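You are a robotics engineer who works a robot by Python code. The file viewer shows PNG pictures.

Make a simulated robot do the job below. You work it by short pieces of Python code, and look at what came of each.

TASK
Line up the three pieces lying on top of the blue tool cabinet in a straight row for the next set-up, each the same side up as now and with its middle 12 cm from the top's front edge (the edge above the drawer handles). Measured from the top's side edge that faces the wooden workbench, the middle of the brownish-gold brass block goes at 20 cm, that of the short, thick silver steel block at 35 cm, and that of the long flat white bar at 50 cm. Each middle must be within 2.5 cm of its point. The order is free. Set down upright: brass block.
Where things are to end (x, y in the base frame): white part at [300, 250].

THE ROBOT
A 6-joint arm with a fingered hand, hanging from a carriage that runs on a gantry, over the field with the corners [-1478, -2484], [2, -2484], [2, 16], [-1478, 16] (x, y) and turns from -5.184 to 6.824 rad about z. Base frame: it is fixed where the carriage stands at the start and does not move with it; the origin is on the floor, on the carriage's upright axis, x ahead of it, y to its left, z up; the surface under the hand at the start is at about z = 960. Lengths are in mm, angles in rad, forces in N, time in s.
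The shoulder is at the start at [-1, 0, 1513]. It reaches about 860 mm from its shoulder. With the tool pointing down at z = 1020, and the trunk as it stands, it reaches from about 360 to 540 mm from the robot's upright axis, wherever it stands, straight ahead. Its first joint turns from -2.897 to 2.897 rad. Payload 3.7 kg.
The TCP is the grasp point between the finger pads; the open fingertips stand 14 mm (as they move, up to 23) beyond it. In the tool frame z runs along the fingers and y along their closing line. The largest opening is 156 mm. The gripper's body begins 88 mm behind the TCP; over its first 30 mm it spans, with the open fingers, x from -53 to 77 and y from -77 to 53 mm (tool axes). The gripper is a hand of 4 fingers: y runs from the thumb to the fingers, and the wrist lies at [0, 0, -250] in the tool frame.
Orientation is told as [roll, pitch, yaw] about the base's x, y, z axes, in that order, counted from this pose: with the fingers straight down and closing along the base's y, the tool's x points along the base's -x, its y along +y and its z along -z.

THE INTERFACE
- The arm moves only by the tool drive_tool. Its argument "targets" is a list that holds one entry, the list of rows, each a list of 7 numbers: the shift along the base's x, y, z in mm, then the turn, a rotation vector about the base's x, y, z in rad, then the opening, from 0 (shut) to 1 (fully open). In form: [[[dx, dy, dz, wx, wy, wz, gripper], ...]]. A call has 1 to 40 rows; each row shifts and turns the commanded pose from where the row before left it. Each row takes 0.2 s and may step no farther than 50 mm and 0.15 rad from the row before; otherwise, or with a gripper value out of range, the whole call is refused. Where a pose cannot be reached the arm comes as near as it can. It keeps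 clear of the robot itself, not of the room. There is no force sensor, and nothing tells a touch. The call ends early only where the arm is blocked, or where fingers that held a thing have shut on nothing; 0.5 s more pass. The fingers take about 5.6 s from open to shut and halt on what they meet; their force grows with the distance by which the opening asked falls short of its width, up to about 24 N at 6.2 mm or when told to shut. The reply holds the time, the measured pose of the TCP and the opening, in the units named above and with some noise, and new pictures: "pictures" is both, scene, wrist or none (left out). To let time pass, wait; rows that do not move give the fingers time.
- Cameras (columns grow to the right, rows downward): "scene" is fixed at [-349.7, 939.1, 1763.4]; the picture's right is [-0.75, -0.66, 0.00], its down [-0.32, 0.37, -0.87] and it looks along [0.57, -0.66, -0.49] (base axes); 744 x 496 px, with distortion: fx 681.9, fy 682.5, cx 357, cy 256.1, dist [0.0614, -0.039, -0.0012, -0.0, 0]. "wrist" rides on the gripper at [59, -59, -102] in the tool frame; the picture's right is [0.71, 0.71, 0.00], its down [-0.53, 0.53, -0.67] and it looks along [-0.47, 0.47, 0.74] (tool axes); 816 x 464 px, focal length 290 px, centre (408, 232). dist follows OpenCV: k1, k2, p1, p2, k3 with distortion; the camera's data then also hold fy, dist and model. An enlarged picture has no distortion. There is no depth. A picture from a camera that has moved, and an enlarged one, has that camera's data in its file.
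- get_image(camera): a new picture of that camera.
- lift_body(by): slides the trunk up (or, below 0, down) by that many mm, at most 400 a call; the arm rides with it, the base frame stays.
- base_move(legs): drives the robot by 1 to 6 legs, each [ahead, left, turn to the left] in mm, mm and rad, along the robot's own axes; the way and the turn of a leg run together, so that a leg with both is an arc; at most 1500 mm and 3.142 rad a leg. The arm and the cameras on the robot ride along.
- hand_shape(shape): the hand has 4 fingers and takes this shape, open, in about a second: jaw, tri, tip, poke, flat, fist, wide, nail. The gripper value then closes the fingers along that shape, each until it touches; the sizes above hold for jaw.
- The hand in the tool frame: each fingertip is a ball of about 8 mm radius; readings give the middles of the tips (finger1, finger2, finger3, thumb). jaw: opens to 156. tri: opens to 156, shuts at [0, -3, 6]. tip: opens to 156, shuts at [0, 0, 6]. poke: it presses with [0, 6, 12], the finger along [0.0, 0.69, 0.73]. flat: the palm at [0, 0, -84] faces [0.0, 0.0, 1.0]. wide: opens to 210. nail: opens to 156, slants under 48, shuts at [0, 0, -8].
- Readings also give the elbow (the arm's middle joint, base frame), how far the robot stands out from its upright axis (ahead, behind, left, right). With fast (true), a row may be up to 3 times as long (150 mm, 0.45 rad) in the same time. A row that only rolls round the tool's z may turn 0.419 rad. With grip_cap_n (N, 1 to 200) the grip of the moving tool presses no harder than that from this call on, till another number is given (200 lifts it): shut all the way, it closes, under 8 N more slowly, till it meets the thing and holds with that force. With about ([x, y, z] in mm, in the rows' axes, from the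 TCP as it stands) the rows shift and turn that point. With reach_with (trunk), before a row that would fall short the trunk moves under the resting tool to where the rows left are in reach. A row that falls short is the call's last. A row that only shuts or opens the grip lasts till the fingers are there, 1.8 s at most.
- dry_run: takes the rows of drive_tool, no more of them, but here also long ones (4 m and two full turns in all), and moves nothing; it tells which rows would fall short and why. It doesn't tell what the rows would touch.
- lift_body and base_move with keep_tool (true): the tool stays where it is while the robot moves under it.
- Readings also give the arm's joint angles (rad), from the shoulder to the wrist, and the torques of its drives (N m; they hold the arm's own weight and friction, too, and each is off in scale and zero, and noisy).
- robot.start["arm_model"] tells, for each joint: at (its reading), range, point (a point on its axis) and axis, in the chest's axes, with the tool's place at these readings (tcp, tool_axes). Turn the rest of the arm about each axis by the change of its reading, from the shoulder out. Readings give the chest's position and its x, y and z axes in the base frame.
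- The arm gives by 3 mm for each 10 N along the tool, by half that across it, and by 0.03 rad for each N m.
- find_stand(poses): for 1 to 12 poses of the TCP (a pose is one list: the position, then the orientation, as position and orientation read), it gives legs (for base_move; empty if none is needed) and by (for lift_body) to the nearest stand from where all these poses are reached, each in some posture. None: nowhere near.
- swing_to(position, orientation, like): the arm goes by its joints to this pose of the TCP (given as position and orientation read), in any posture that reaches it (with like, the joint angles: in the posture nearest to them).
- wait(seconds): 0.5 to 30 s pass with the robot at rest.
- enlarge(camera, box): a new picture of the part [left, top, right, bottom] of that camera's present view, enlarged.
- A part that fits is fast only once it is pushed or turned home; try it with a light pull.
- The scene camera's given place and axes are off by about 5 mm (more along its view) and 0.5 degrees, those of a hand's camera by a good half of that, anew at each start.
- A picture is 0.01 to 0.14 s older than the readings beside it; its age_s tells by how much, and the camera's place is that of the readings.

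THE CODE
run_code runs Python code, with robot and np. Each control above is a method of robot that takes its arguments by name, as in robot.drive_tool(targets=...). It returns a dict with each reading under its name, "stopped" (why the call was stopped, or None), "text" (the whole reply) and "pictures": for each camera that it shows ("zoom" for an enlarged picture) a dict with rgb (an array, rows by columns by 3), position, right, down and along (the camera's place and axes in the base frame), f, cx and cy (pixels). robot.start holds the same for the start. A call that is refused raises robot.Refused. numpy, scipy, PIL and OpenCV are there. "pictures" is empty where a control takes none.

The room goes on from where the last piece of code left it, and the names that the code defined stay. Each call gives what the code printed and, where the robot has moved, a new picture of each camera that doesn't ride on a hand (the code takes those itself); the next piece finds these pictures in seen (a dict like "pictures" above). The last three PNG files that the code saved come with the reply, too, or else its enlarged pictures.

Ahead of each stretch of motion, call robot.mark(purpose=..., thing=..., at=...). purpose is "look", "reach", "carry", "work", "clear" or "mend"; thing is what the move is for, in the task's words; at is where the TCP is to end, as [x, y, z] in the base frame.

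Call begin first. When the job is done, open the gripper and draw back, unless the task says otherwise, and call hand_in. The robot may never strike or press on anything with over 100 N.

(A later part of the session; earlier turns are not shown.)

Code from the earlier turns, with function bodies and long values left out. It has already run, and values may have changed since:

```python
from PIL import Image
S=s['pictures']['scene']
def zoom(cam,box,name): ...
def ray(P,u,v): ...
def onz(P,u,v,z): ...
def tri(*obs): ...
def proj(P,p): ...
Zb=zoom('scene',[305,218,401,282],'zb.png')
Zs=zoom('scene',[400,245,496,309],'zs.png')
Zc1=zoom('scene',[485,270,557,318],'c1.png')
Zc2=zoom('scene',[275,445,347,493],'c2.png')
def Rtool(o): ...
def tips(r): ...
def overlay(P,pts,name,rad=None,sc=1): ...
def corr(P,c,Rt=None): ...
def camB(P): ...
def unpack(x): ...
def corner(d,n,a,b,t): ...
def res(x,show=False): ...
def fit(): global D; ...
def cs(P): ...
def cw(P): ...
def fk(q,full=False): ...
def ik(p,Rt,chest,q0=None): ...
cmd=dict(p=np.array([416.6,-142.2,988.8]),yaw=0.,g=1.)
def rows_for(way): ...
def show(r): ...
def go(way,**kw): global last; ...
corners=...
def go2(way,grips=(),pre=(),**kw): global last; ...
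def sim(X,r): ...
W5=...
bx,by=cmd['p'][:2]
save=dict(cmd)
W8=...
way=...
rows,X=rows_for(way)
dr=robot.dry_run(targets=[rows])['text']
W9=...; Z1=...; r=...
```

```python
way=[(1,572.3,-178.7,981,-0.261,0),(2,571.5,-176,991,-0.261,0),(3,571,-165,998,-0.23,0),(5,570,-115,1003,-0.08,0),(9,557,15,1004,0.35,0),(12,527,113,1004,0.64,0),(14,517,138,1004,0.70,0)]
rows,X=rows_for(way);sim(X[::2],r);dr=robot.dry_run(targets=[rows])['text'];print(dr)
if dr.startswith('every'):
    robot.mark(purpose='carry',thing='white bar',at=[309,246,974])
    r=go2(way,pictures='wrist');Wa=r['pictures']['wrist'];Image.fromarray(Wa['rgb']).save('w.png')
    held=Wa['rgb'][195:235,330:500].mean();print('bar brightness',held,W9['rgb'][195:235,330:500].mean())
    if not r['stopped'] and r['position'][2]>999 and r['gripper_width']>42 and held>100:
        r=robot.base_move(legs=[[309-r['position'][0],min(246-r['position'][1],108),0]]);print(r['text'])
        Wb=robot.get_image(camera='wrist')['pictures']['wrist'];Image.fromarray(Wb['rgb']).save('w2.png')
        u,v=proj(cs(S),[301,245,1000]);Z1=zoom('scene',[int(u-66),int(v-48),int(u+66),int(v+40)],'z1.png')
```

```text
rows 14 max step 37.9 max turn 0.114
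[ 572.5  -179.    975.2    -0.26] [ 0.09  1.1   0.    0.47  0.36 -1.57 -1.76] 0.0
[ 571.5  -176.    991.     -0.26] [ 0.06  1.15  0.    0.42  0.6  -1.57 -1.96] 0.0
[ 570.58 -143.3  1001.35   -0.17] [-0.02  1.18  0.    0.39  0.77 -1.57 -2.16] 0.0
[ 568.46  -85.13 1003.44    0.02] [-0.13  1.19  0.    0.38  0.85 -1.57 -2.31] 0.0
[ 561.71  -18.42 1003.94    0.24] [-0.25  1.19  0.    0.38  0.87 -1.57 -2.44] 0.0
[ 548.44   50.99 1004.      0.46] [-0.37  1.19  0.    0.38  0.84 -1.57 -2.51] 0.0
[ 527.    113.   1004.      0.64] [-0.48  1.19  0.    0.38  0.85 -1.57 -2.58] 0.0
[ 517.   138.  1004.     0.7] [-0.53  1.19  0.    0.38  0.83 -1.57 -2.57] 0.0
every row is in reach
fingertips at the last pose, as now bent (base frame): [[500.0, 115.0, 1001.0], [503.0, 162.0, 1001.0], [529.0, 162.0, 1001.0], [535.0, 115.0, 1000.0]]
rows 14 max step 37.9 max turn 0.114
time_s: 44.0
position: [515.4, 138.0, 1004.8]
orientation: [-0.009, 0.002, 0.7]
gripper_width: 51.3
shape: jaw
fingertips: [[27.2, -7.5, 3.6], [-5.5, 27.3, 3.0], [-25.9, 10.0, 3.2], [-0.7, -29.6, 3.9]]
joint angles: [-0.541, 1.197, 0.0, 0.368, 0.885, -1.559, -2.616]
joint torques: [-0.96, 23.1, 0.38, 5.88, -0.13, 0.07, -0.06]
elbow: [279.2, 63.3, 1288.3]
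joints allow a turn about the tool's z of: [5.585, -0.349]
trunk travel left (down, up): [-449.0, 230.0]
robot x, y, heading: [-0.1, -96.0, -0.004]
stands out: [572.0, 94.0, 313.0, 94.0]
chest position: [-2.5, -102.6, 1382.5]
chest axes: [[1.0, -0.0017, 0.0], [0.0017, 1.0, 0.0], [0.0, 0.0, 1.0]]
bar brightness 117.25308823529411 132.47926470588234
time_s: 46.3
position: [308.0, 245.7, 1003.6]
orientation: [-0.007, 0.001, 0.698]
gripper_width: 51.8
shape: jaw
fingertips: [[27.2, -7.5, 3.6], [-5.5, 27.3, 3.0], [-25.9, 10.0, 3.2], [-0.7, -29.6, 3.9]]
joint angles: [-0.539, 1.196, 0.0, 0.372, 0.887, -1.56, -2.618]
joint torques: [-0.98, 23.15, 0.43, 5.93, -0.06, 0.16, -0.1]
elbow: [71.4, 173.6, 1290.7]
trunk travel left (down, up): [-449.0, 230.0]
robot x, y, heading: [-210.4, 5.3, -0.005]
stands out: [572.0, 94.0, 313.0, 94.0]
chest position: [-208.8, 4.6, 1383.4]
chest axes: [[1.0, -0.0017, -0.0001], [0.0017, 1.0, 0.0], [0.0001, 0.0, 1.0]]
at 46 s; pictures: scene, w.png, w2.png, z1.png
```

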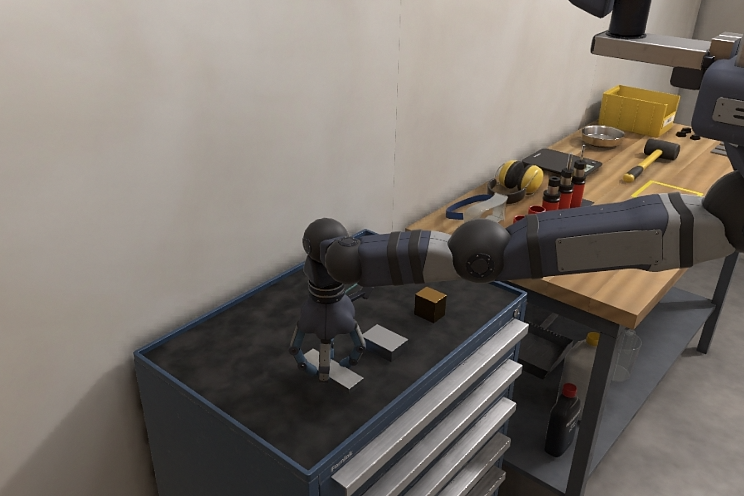

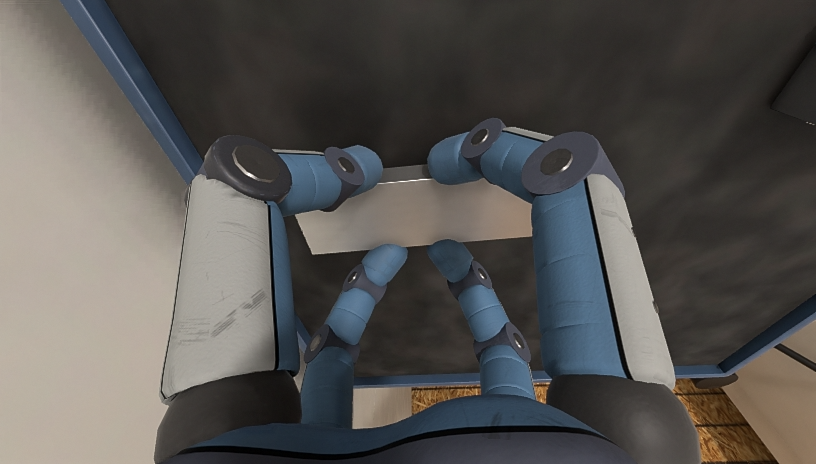

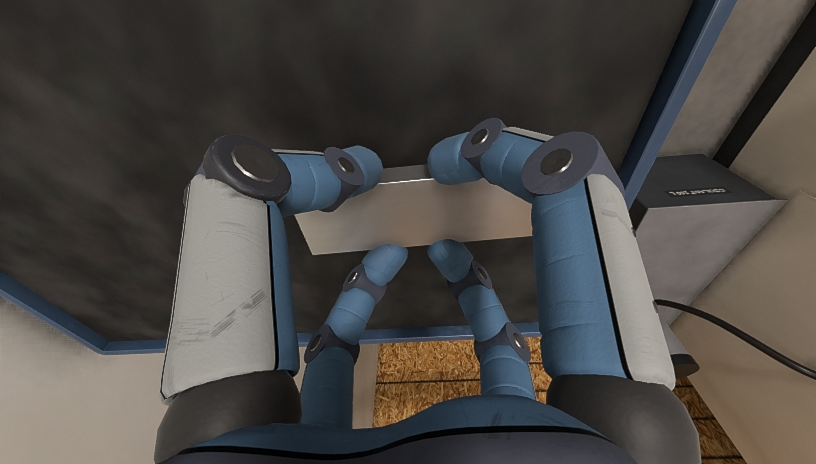

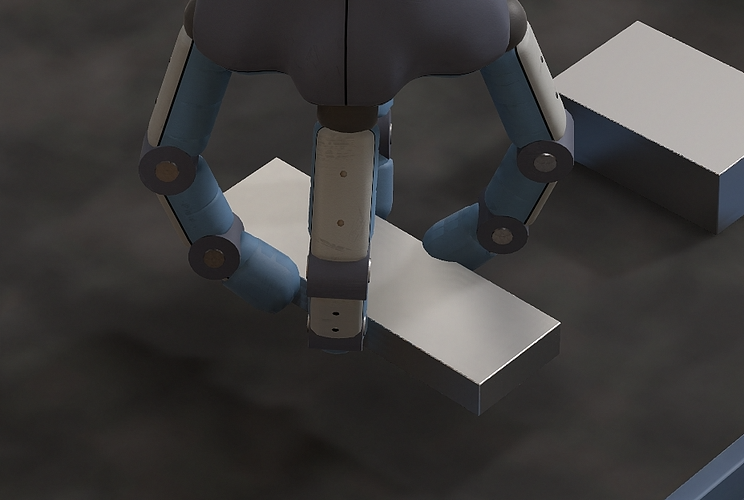

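```python
c=np.array([onz(cs(Z1),*uv,1003.8) for uv in((277,157),(561,322),(480,385))]);ctr=(c[0]+c[2])/2;print(c,ctr)
cmd['p']=np.array([308,245.7,1004.2])
dxy=np.array([302,245.5])-ctr[:2];print(dxy);assert np.abs(dxy).max()<12
tx,ty=cmd['p'][:2]+dxy
way=[(2,tx-dxy[0]*.2,ty-dxy[1]*.2,989,.7,0),(3,tx,ty,981,.7,0),(5,tx,ty,973.5,.7,0)]
rows,X=rows_for(way);dr=robot.dry_run(targets=[rows])['text'];print(dr)
if dr.startswith('every'):
    robot.mark(purpose='carry',thing='white bar',at=[float(tx),float(ty),973.5])
    r=go2(way,pictures='wrist');Image.fromarray(r['pictures']['wrist']['rgb']).save('w.png')
    u,v=proj(cs(S),[301,245,980]);Z1=zoom('scene',[int(u-66),int(v-48),int(u+66),int(v+40)],'z1.png')
```

```text
[[ 361.72  225.72 1003.8 ]
 [ 239.92  228.47 1003.8 ]
 [ 239.42  266.37 1003.8 ]] [ 300.57  246.05 1003.8 ]
[ 1.43 -0.55]
rows 5 max step 8.0 max turn 0.0
every row is in reach
fingertips at the last pose, as now bent (base frame): [[294.0, 222.0, 970.0], [296.0, 269.0, 970.0], [323.0, 269.0, 970.0], [329.0, 222.0, 969.0]]
rows 5 max step 8.0 max turn 0.0
time_s: 48.6
position: [309.5, 244.0, 974.0]
orientation: [-0.003, 0.002, 0.699]
gripper_width: 51.8
shape: jaw
fingertips: [[27.2, -7.5, 3.6], [-5.5, 27.3, 3.0], [-25.9, 10.0, 3.2], [-0.7, -29.6, 3.9]]
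joint angles: [-0.511, 1.103, 0.0, 0.461, 0.639, -1.564, -2.398]
joint torques: [-0.28, 21.18, 0.33, 6.03, -0.15, 0.35, -0.07]
elbow: [69.2, 160.6, 1258.9]
joints allow a turn about the tool's z of: [5.411, -0.524]
trunk travel left (down, up): [-449.0, 230.0]
robot x, y, heading: [-210.5, 5.4, -0.005]
stands out: [574.0, 94.0, 302.0, 94.0]
chest position: [-208.9, 4.8, 1383.4]
chest axes: [[1.0, -0.0016, 0.0], [0.0016, 1.0, 0.0001], [0.0, -0.0001, 1.0]]
at 49 s; pictures: scene, w.png, z1.png
```

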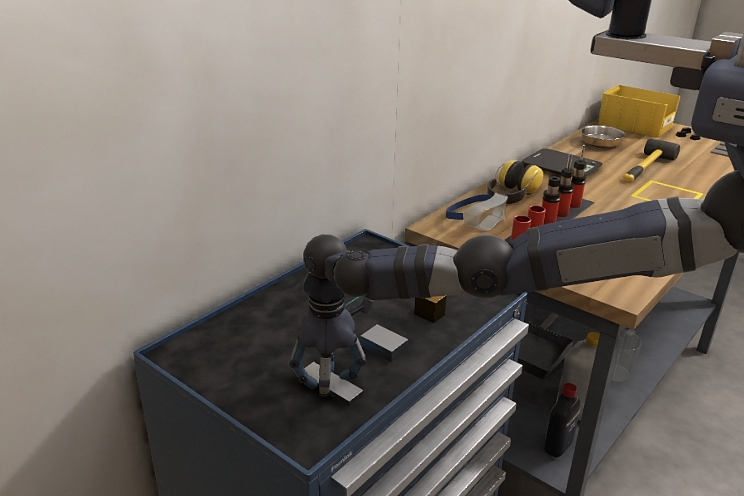

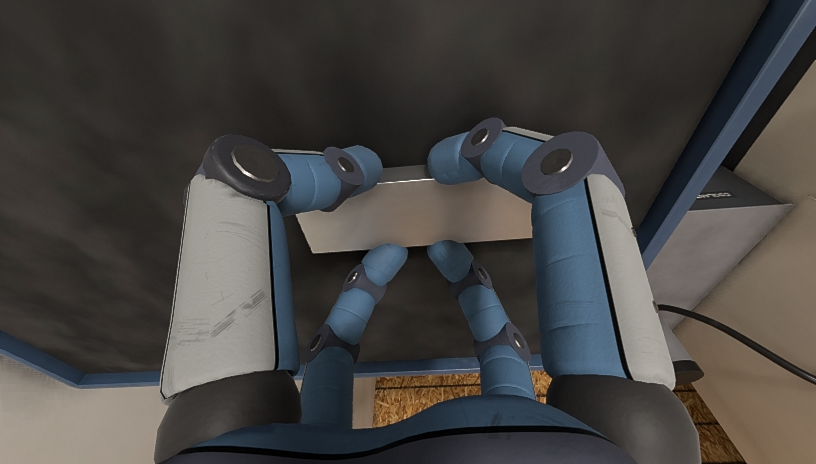

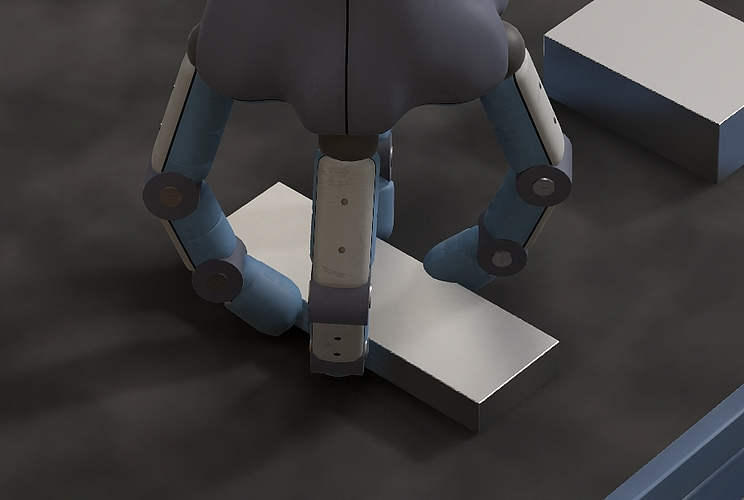

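```python
way=[(1,tx,ty,982,.7,.55),(2,tx,ty,1000,.7,.6),(5,tx,ty,1072,.7,.72),(7,tx,ty,1090,.7,.78)]
save=dict(cmd);cmd['g']=.52;rows,X=rows_for(way);cmd.update(save);dr=robot.dry_run(targets=[rows])['text'];print(dr)
if dr.startswith('every'):
    robot.mark(purpose='clear',thing='white bar',at=[float(tx),float(ty),1090])
    r=go2(way,pre=(.52,),pictures='wrist');Wf=r['pictures']['wrist'];Image.fromarray(Wf['rgb']).save('w.png')
    Zf=zoom('scene',[270,275,480,415],'zf.png')
```

```text
rows 7 max step 27.4 max turn 0.0
every row is in reach
fingertips at the last pose, as now bent (base frame): [[294.0, 222.0, 1087.0], [296.0, 269.0, 1086.0], [323.0, 269.0, 1086.0], [329.0, 222.0, 1086.0]]
rows 7 max step 27.4 max turn 0.0
time_s: 51.7
position: [310.8, 245.8, 1090.1]
orientation: [-0.007, -0.002, 0.697]
gripper_width: 117.7
shape: jaw
fingertips: [[68.5, 0.4, 6.5], [0.0, 67.8, 6.0], [-67.7, 0.0, 6.6], [-0.2, -69.1, 6.6]]
joint angles: [-0.55, 1.447, 0.0, 0.122, 1.077, -1.562, -2.796]
joint torques: [-0.67, 22.77, 0.4, 5.18, -0.07, 0.23, -0.09]
elbow: [83.1, 182.6, 1377.2]
joints allow a turn about the tool's z of: [5.76, -0.175]
trunk travel left (down, up): [-449.0, 230.0]
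robot x, y, heading: [-210.5, 5.4, -0.005]
stands out: [591.0, 94.0, 327.0, 94.0]
chest position: [-208.9, 4.7, 1383.3]
chest axes: [[1.0, -0.0017, 0.0], [0.0017, 1.0, 0.0], [0.0, 0.0, 1.0]]
at 52 s; pictures: scene, w.png, zf.png
```

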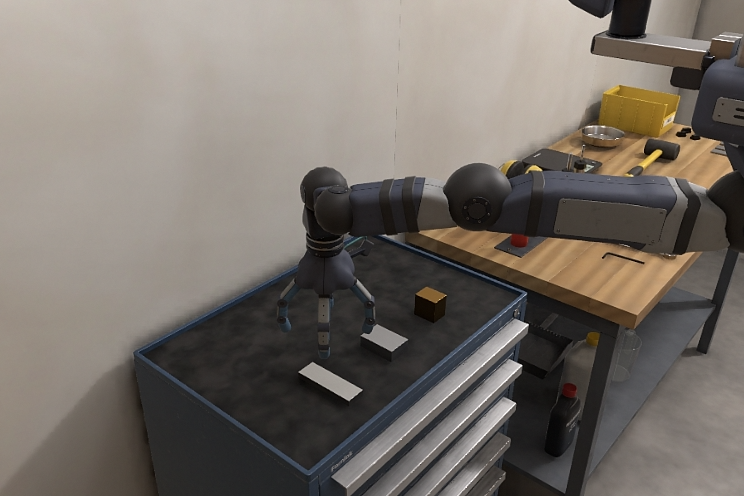

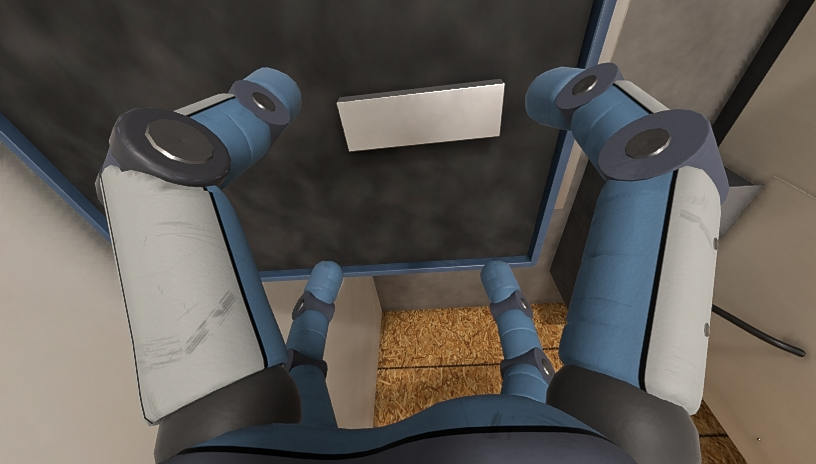

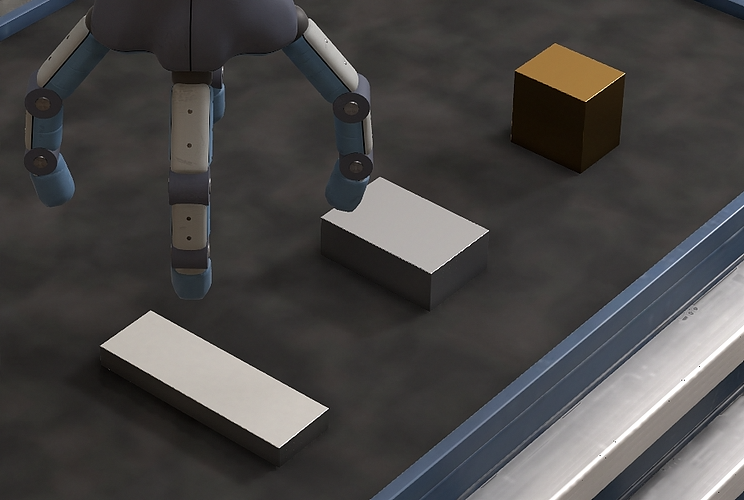

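```python
fx=np.mean([onz(cs(Zc1),280,372,968.5)[0],onz(cs(Zc2),560,145,968.5)[0]])-1
sy_=np.mean([onz(cs(Zc1),200,140,968.5)[1],onz(cs(Zs),600,215,968.5)[1]])-1
print('edges',fx,sy_)
for n,z_,uvs in (('brass',1009.6,((555,43),(625,73),(585,102),(514,70))),('steel',985,((380,177),(489,231),(431,274),(321,216))),('white',972.5,((151,311),(329,409),(279,448),(100,346)))):
    m=np.mean([onz(cs(Zf),*uv,z_) for uv in uvs],0);print(n,m,'from front',round(m[0]-fx),'from side',round(m[1]-sy_))
print('white by wrist',np.mean([onz(cw(Wf),*uv,972.5) for uv in((337,102),(504,83),(500,135),(349,151))],0))
```

```text
edges 182.42304627605904 -255.27067453654797
brass [ 300.82  -55.58 1009.6 ] from front 118 from side 200
steel [301.07  94.59 985.  ] from front 119 from side 350
white [303.54 244.7  972.5 ] from front 121 from side 500
white by wrist [303.2  245.93 972.5 ]
at 52 s; pictures: none, as the robot has not moved
```

Request:
hand_in()

```text
Handed in.
```

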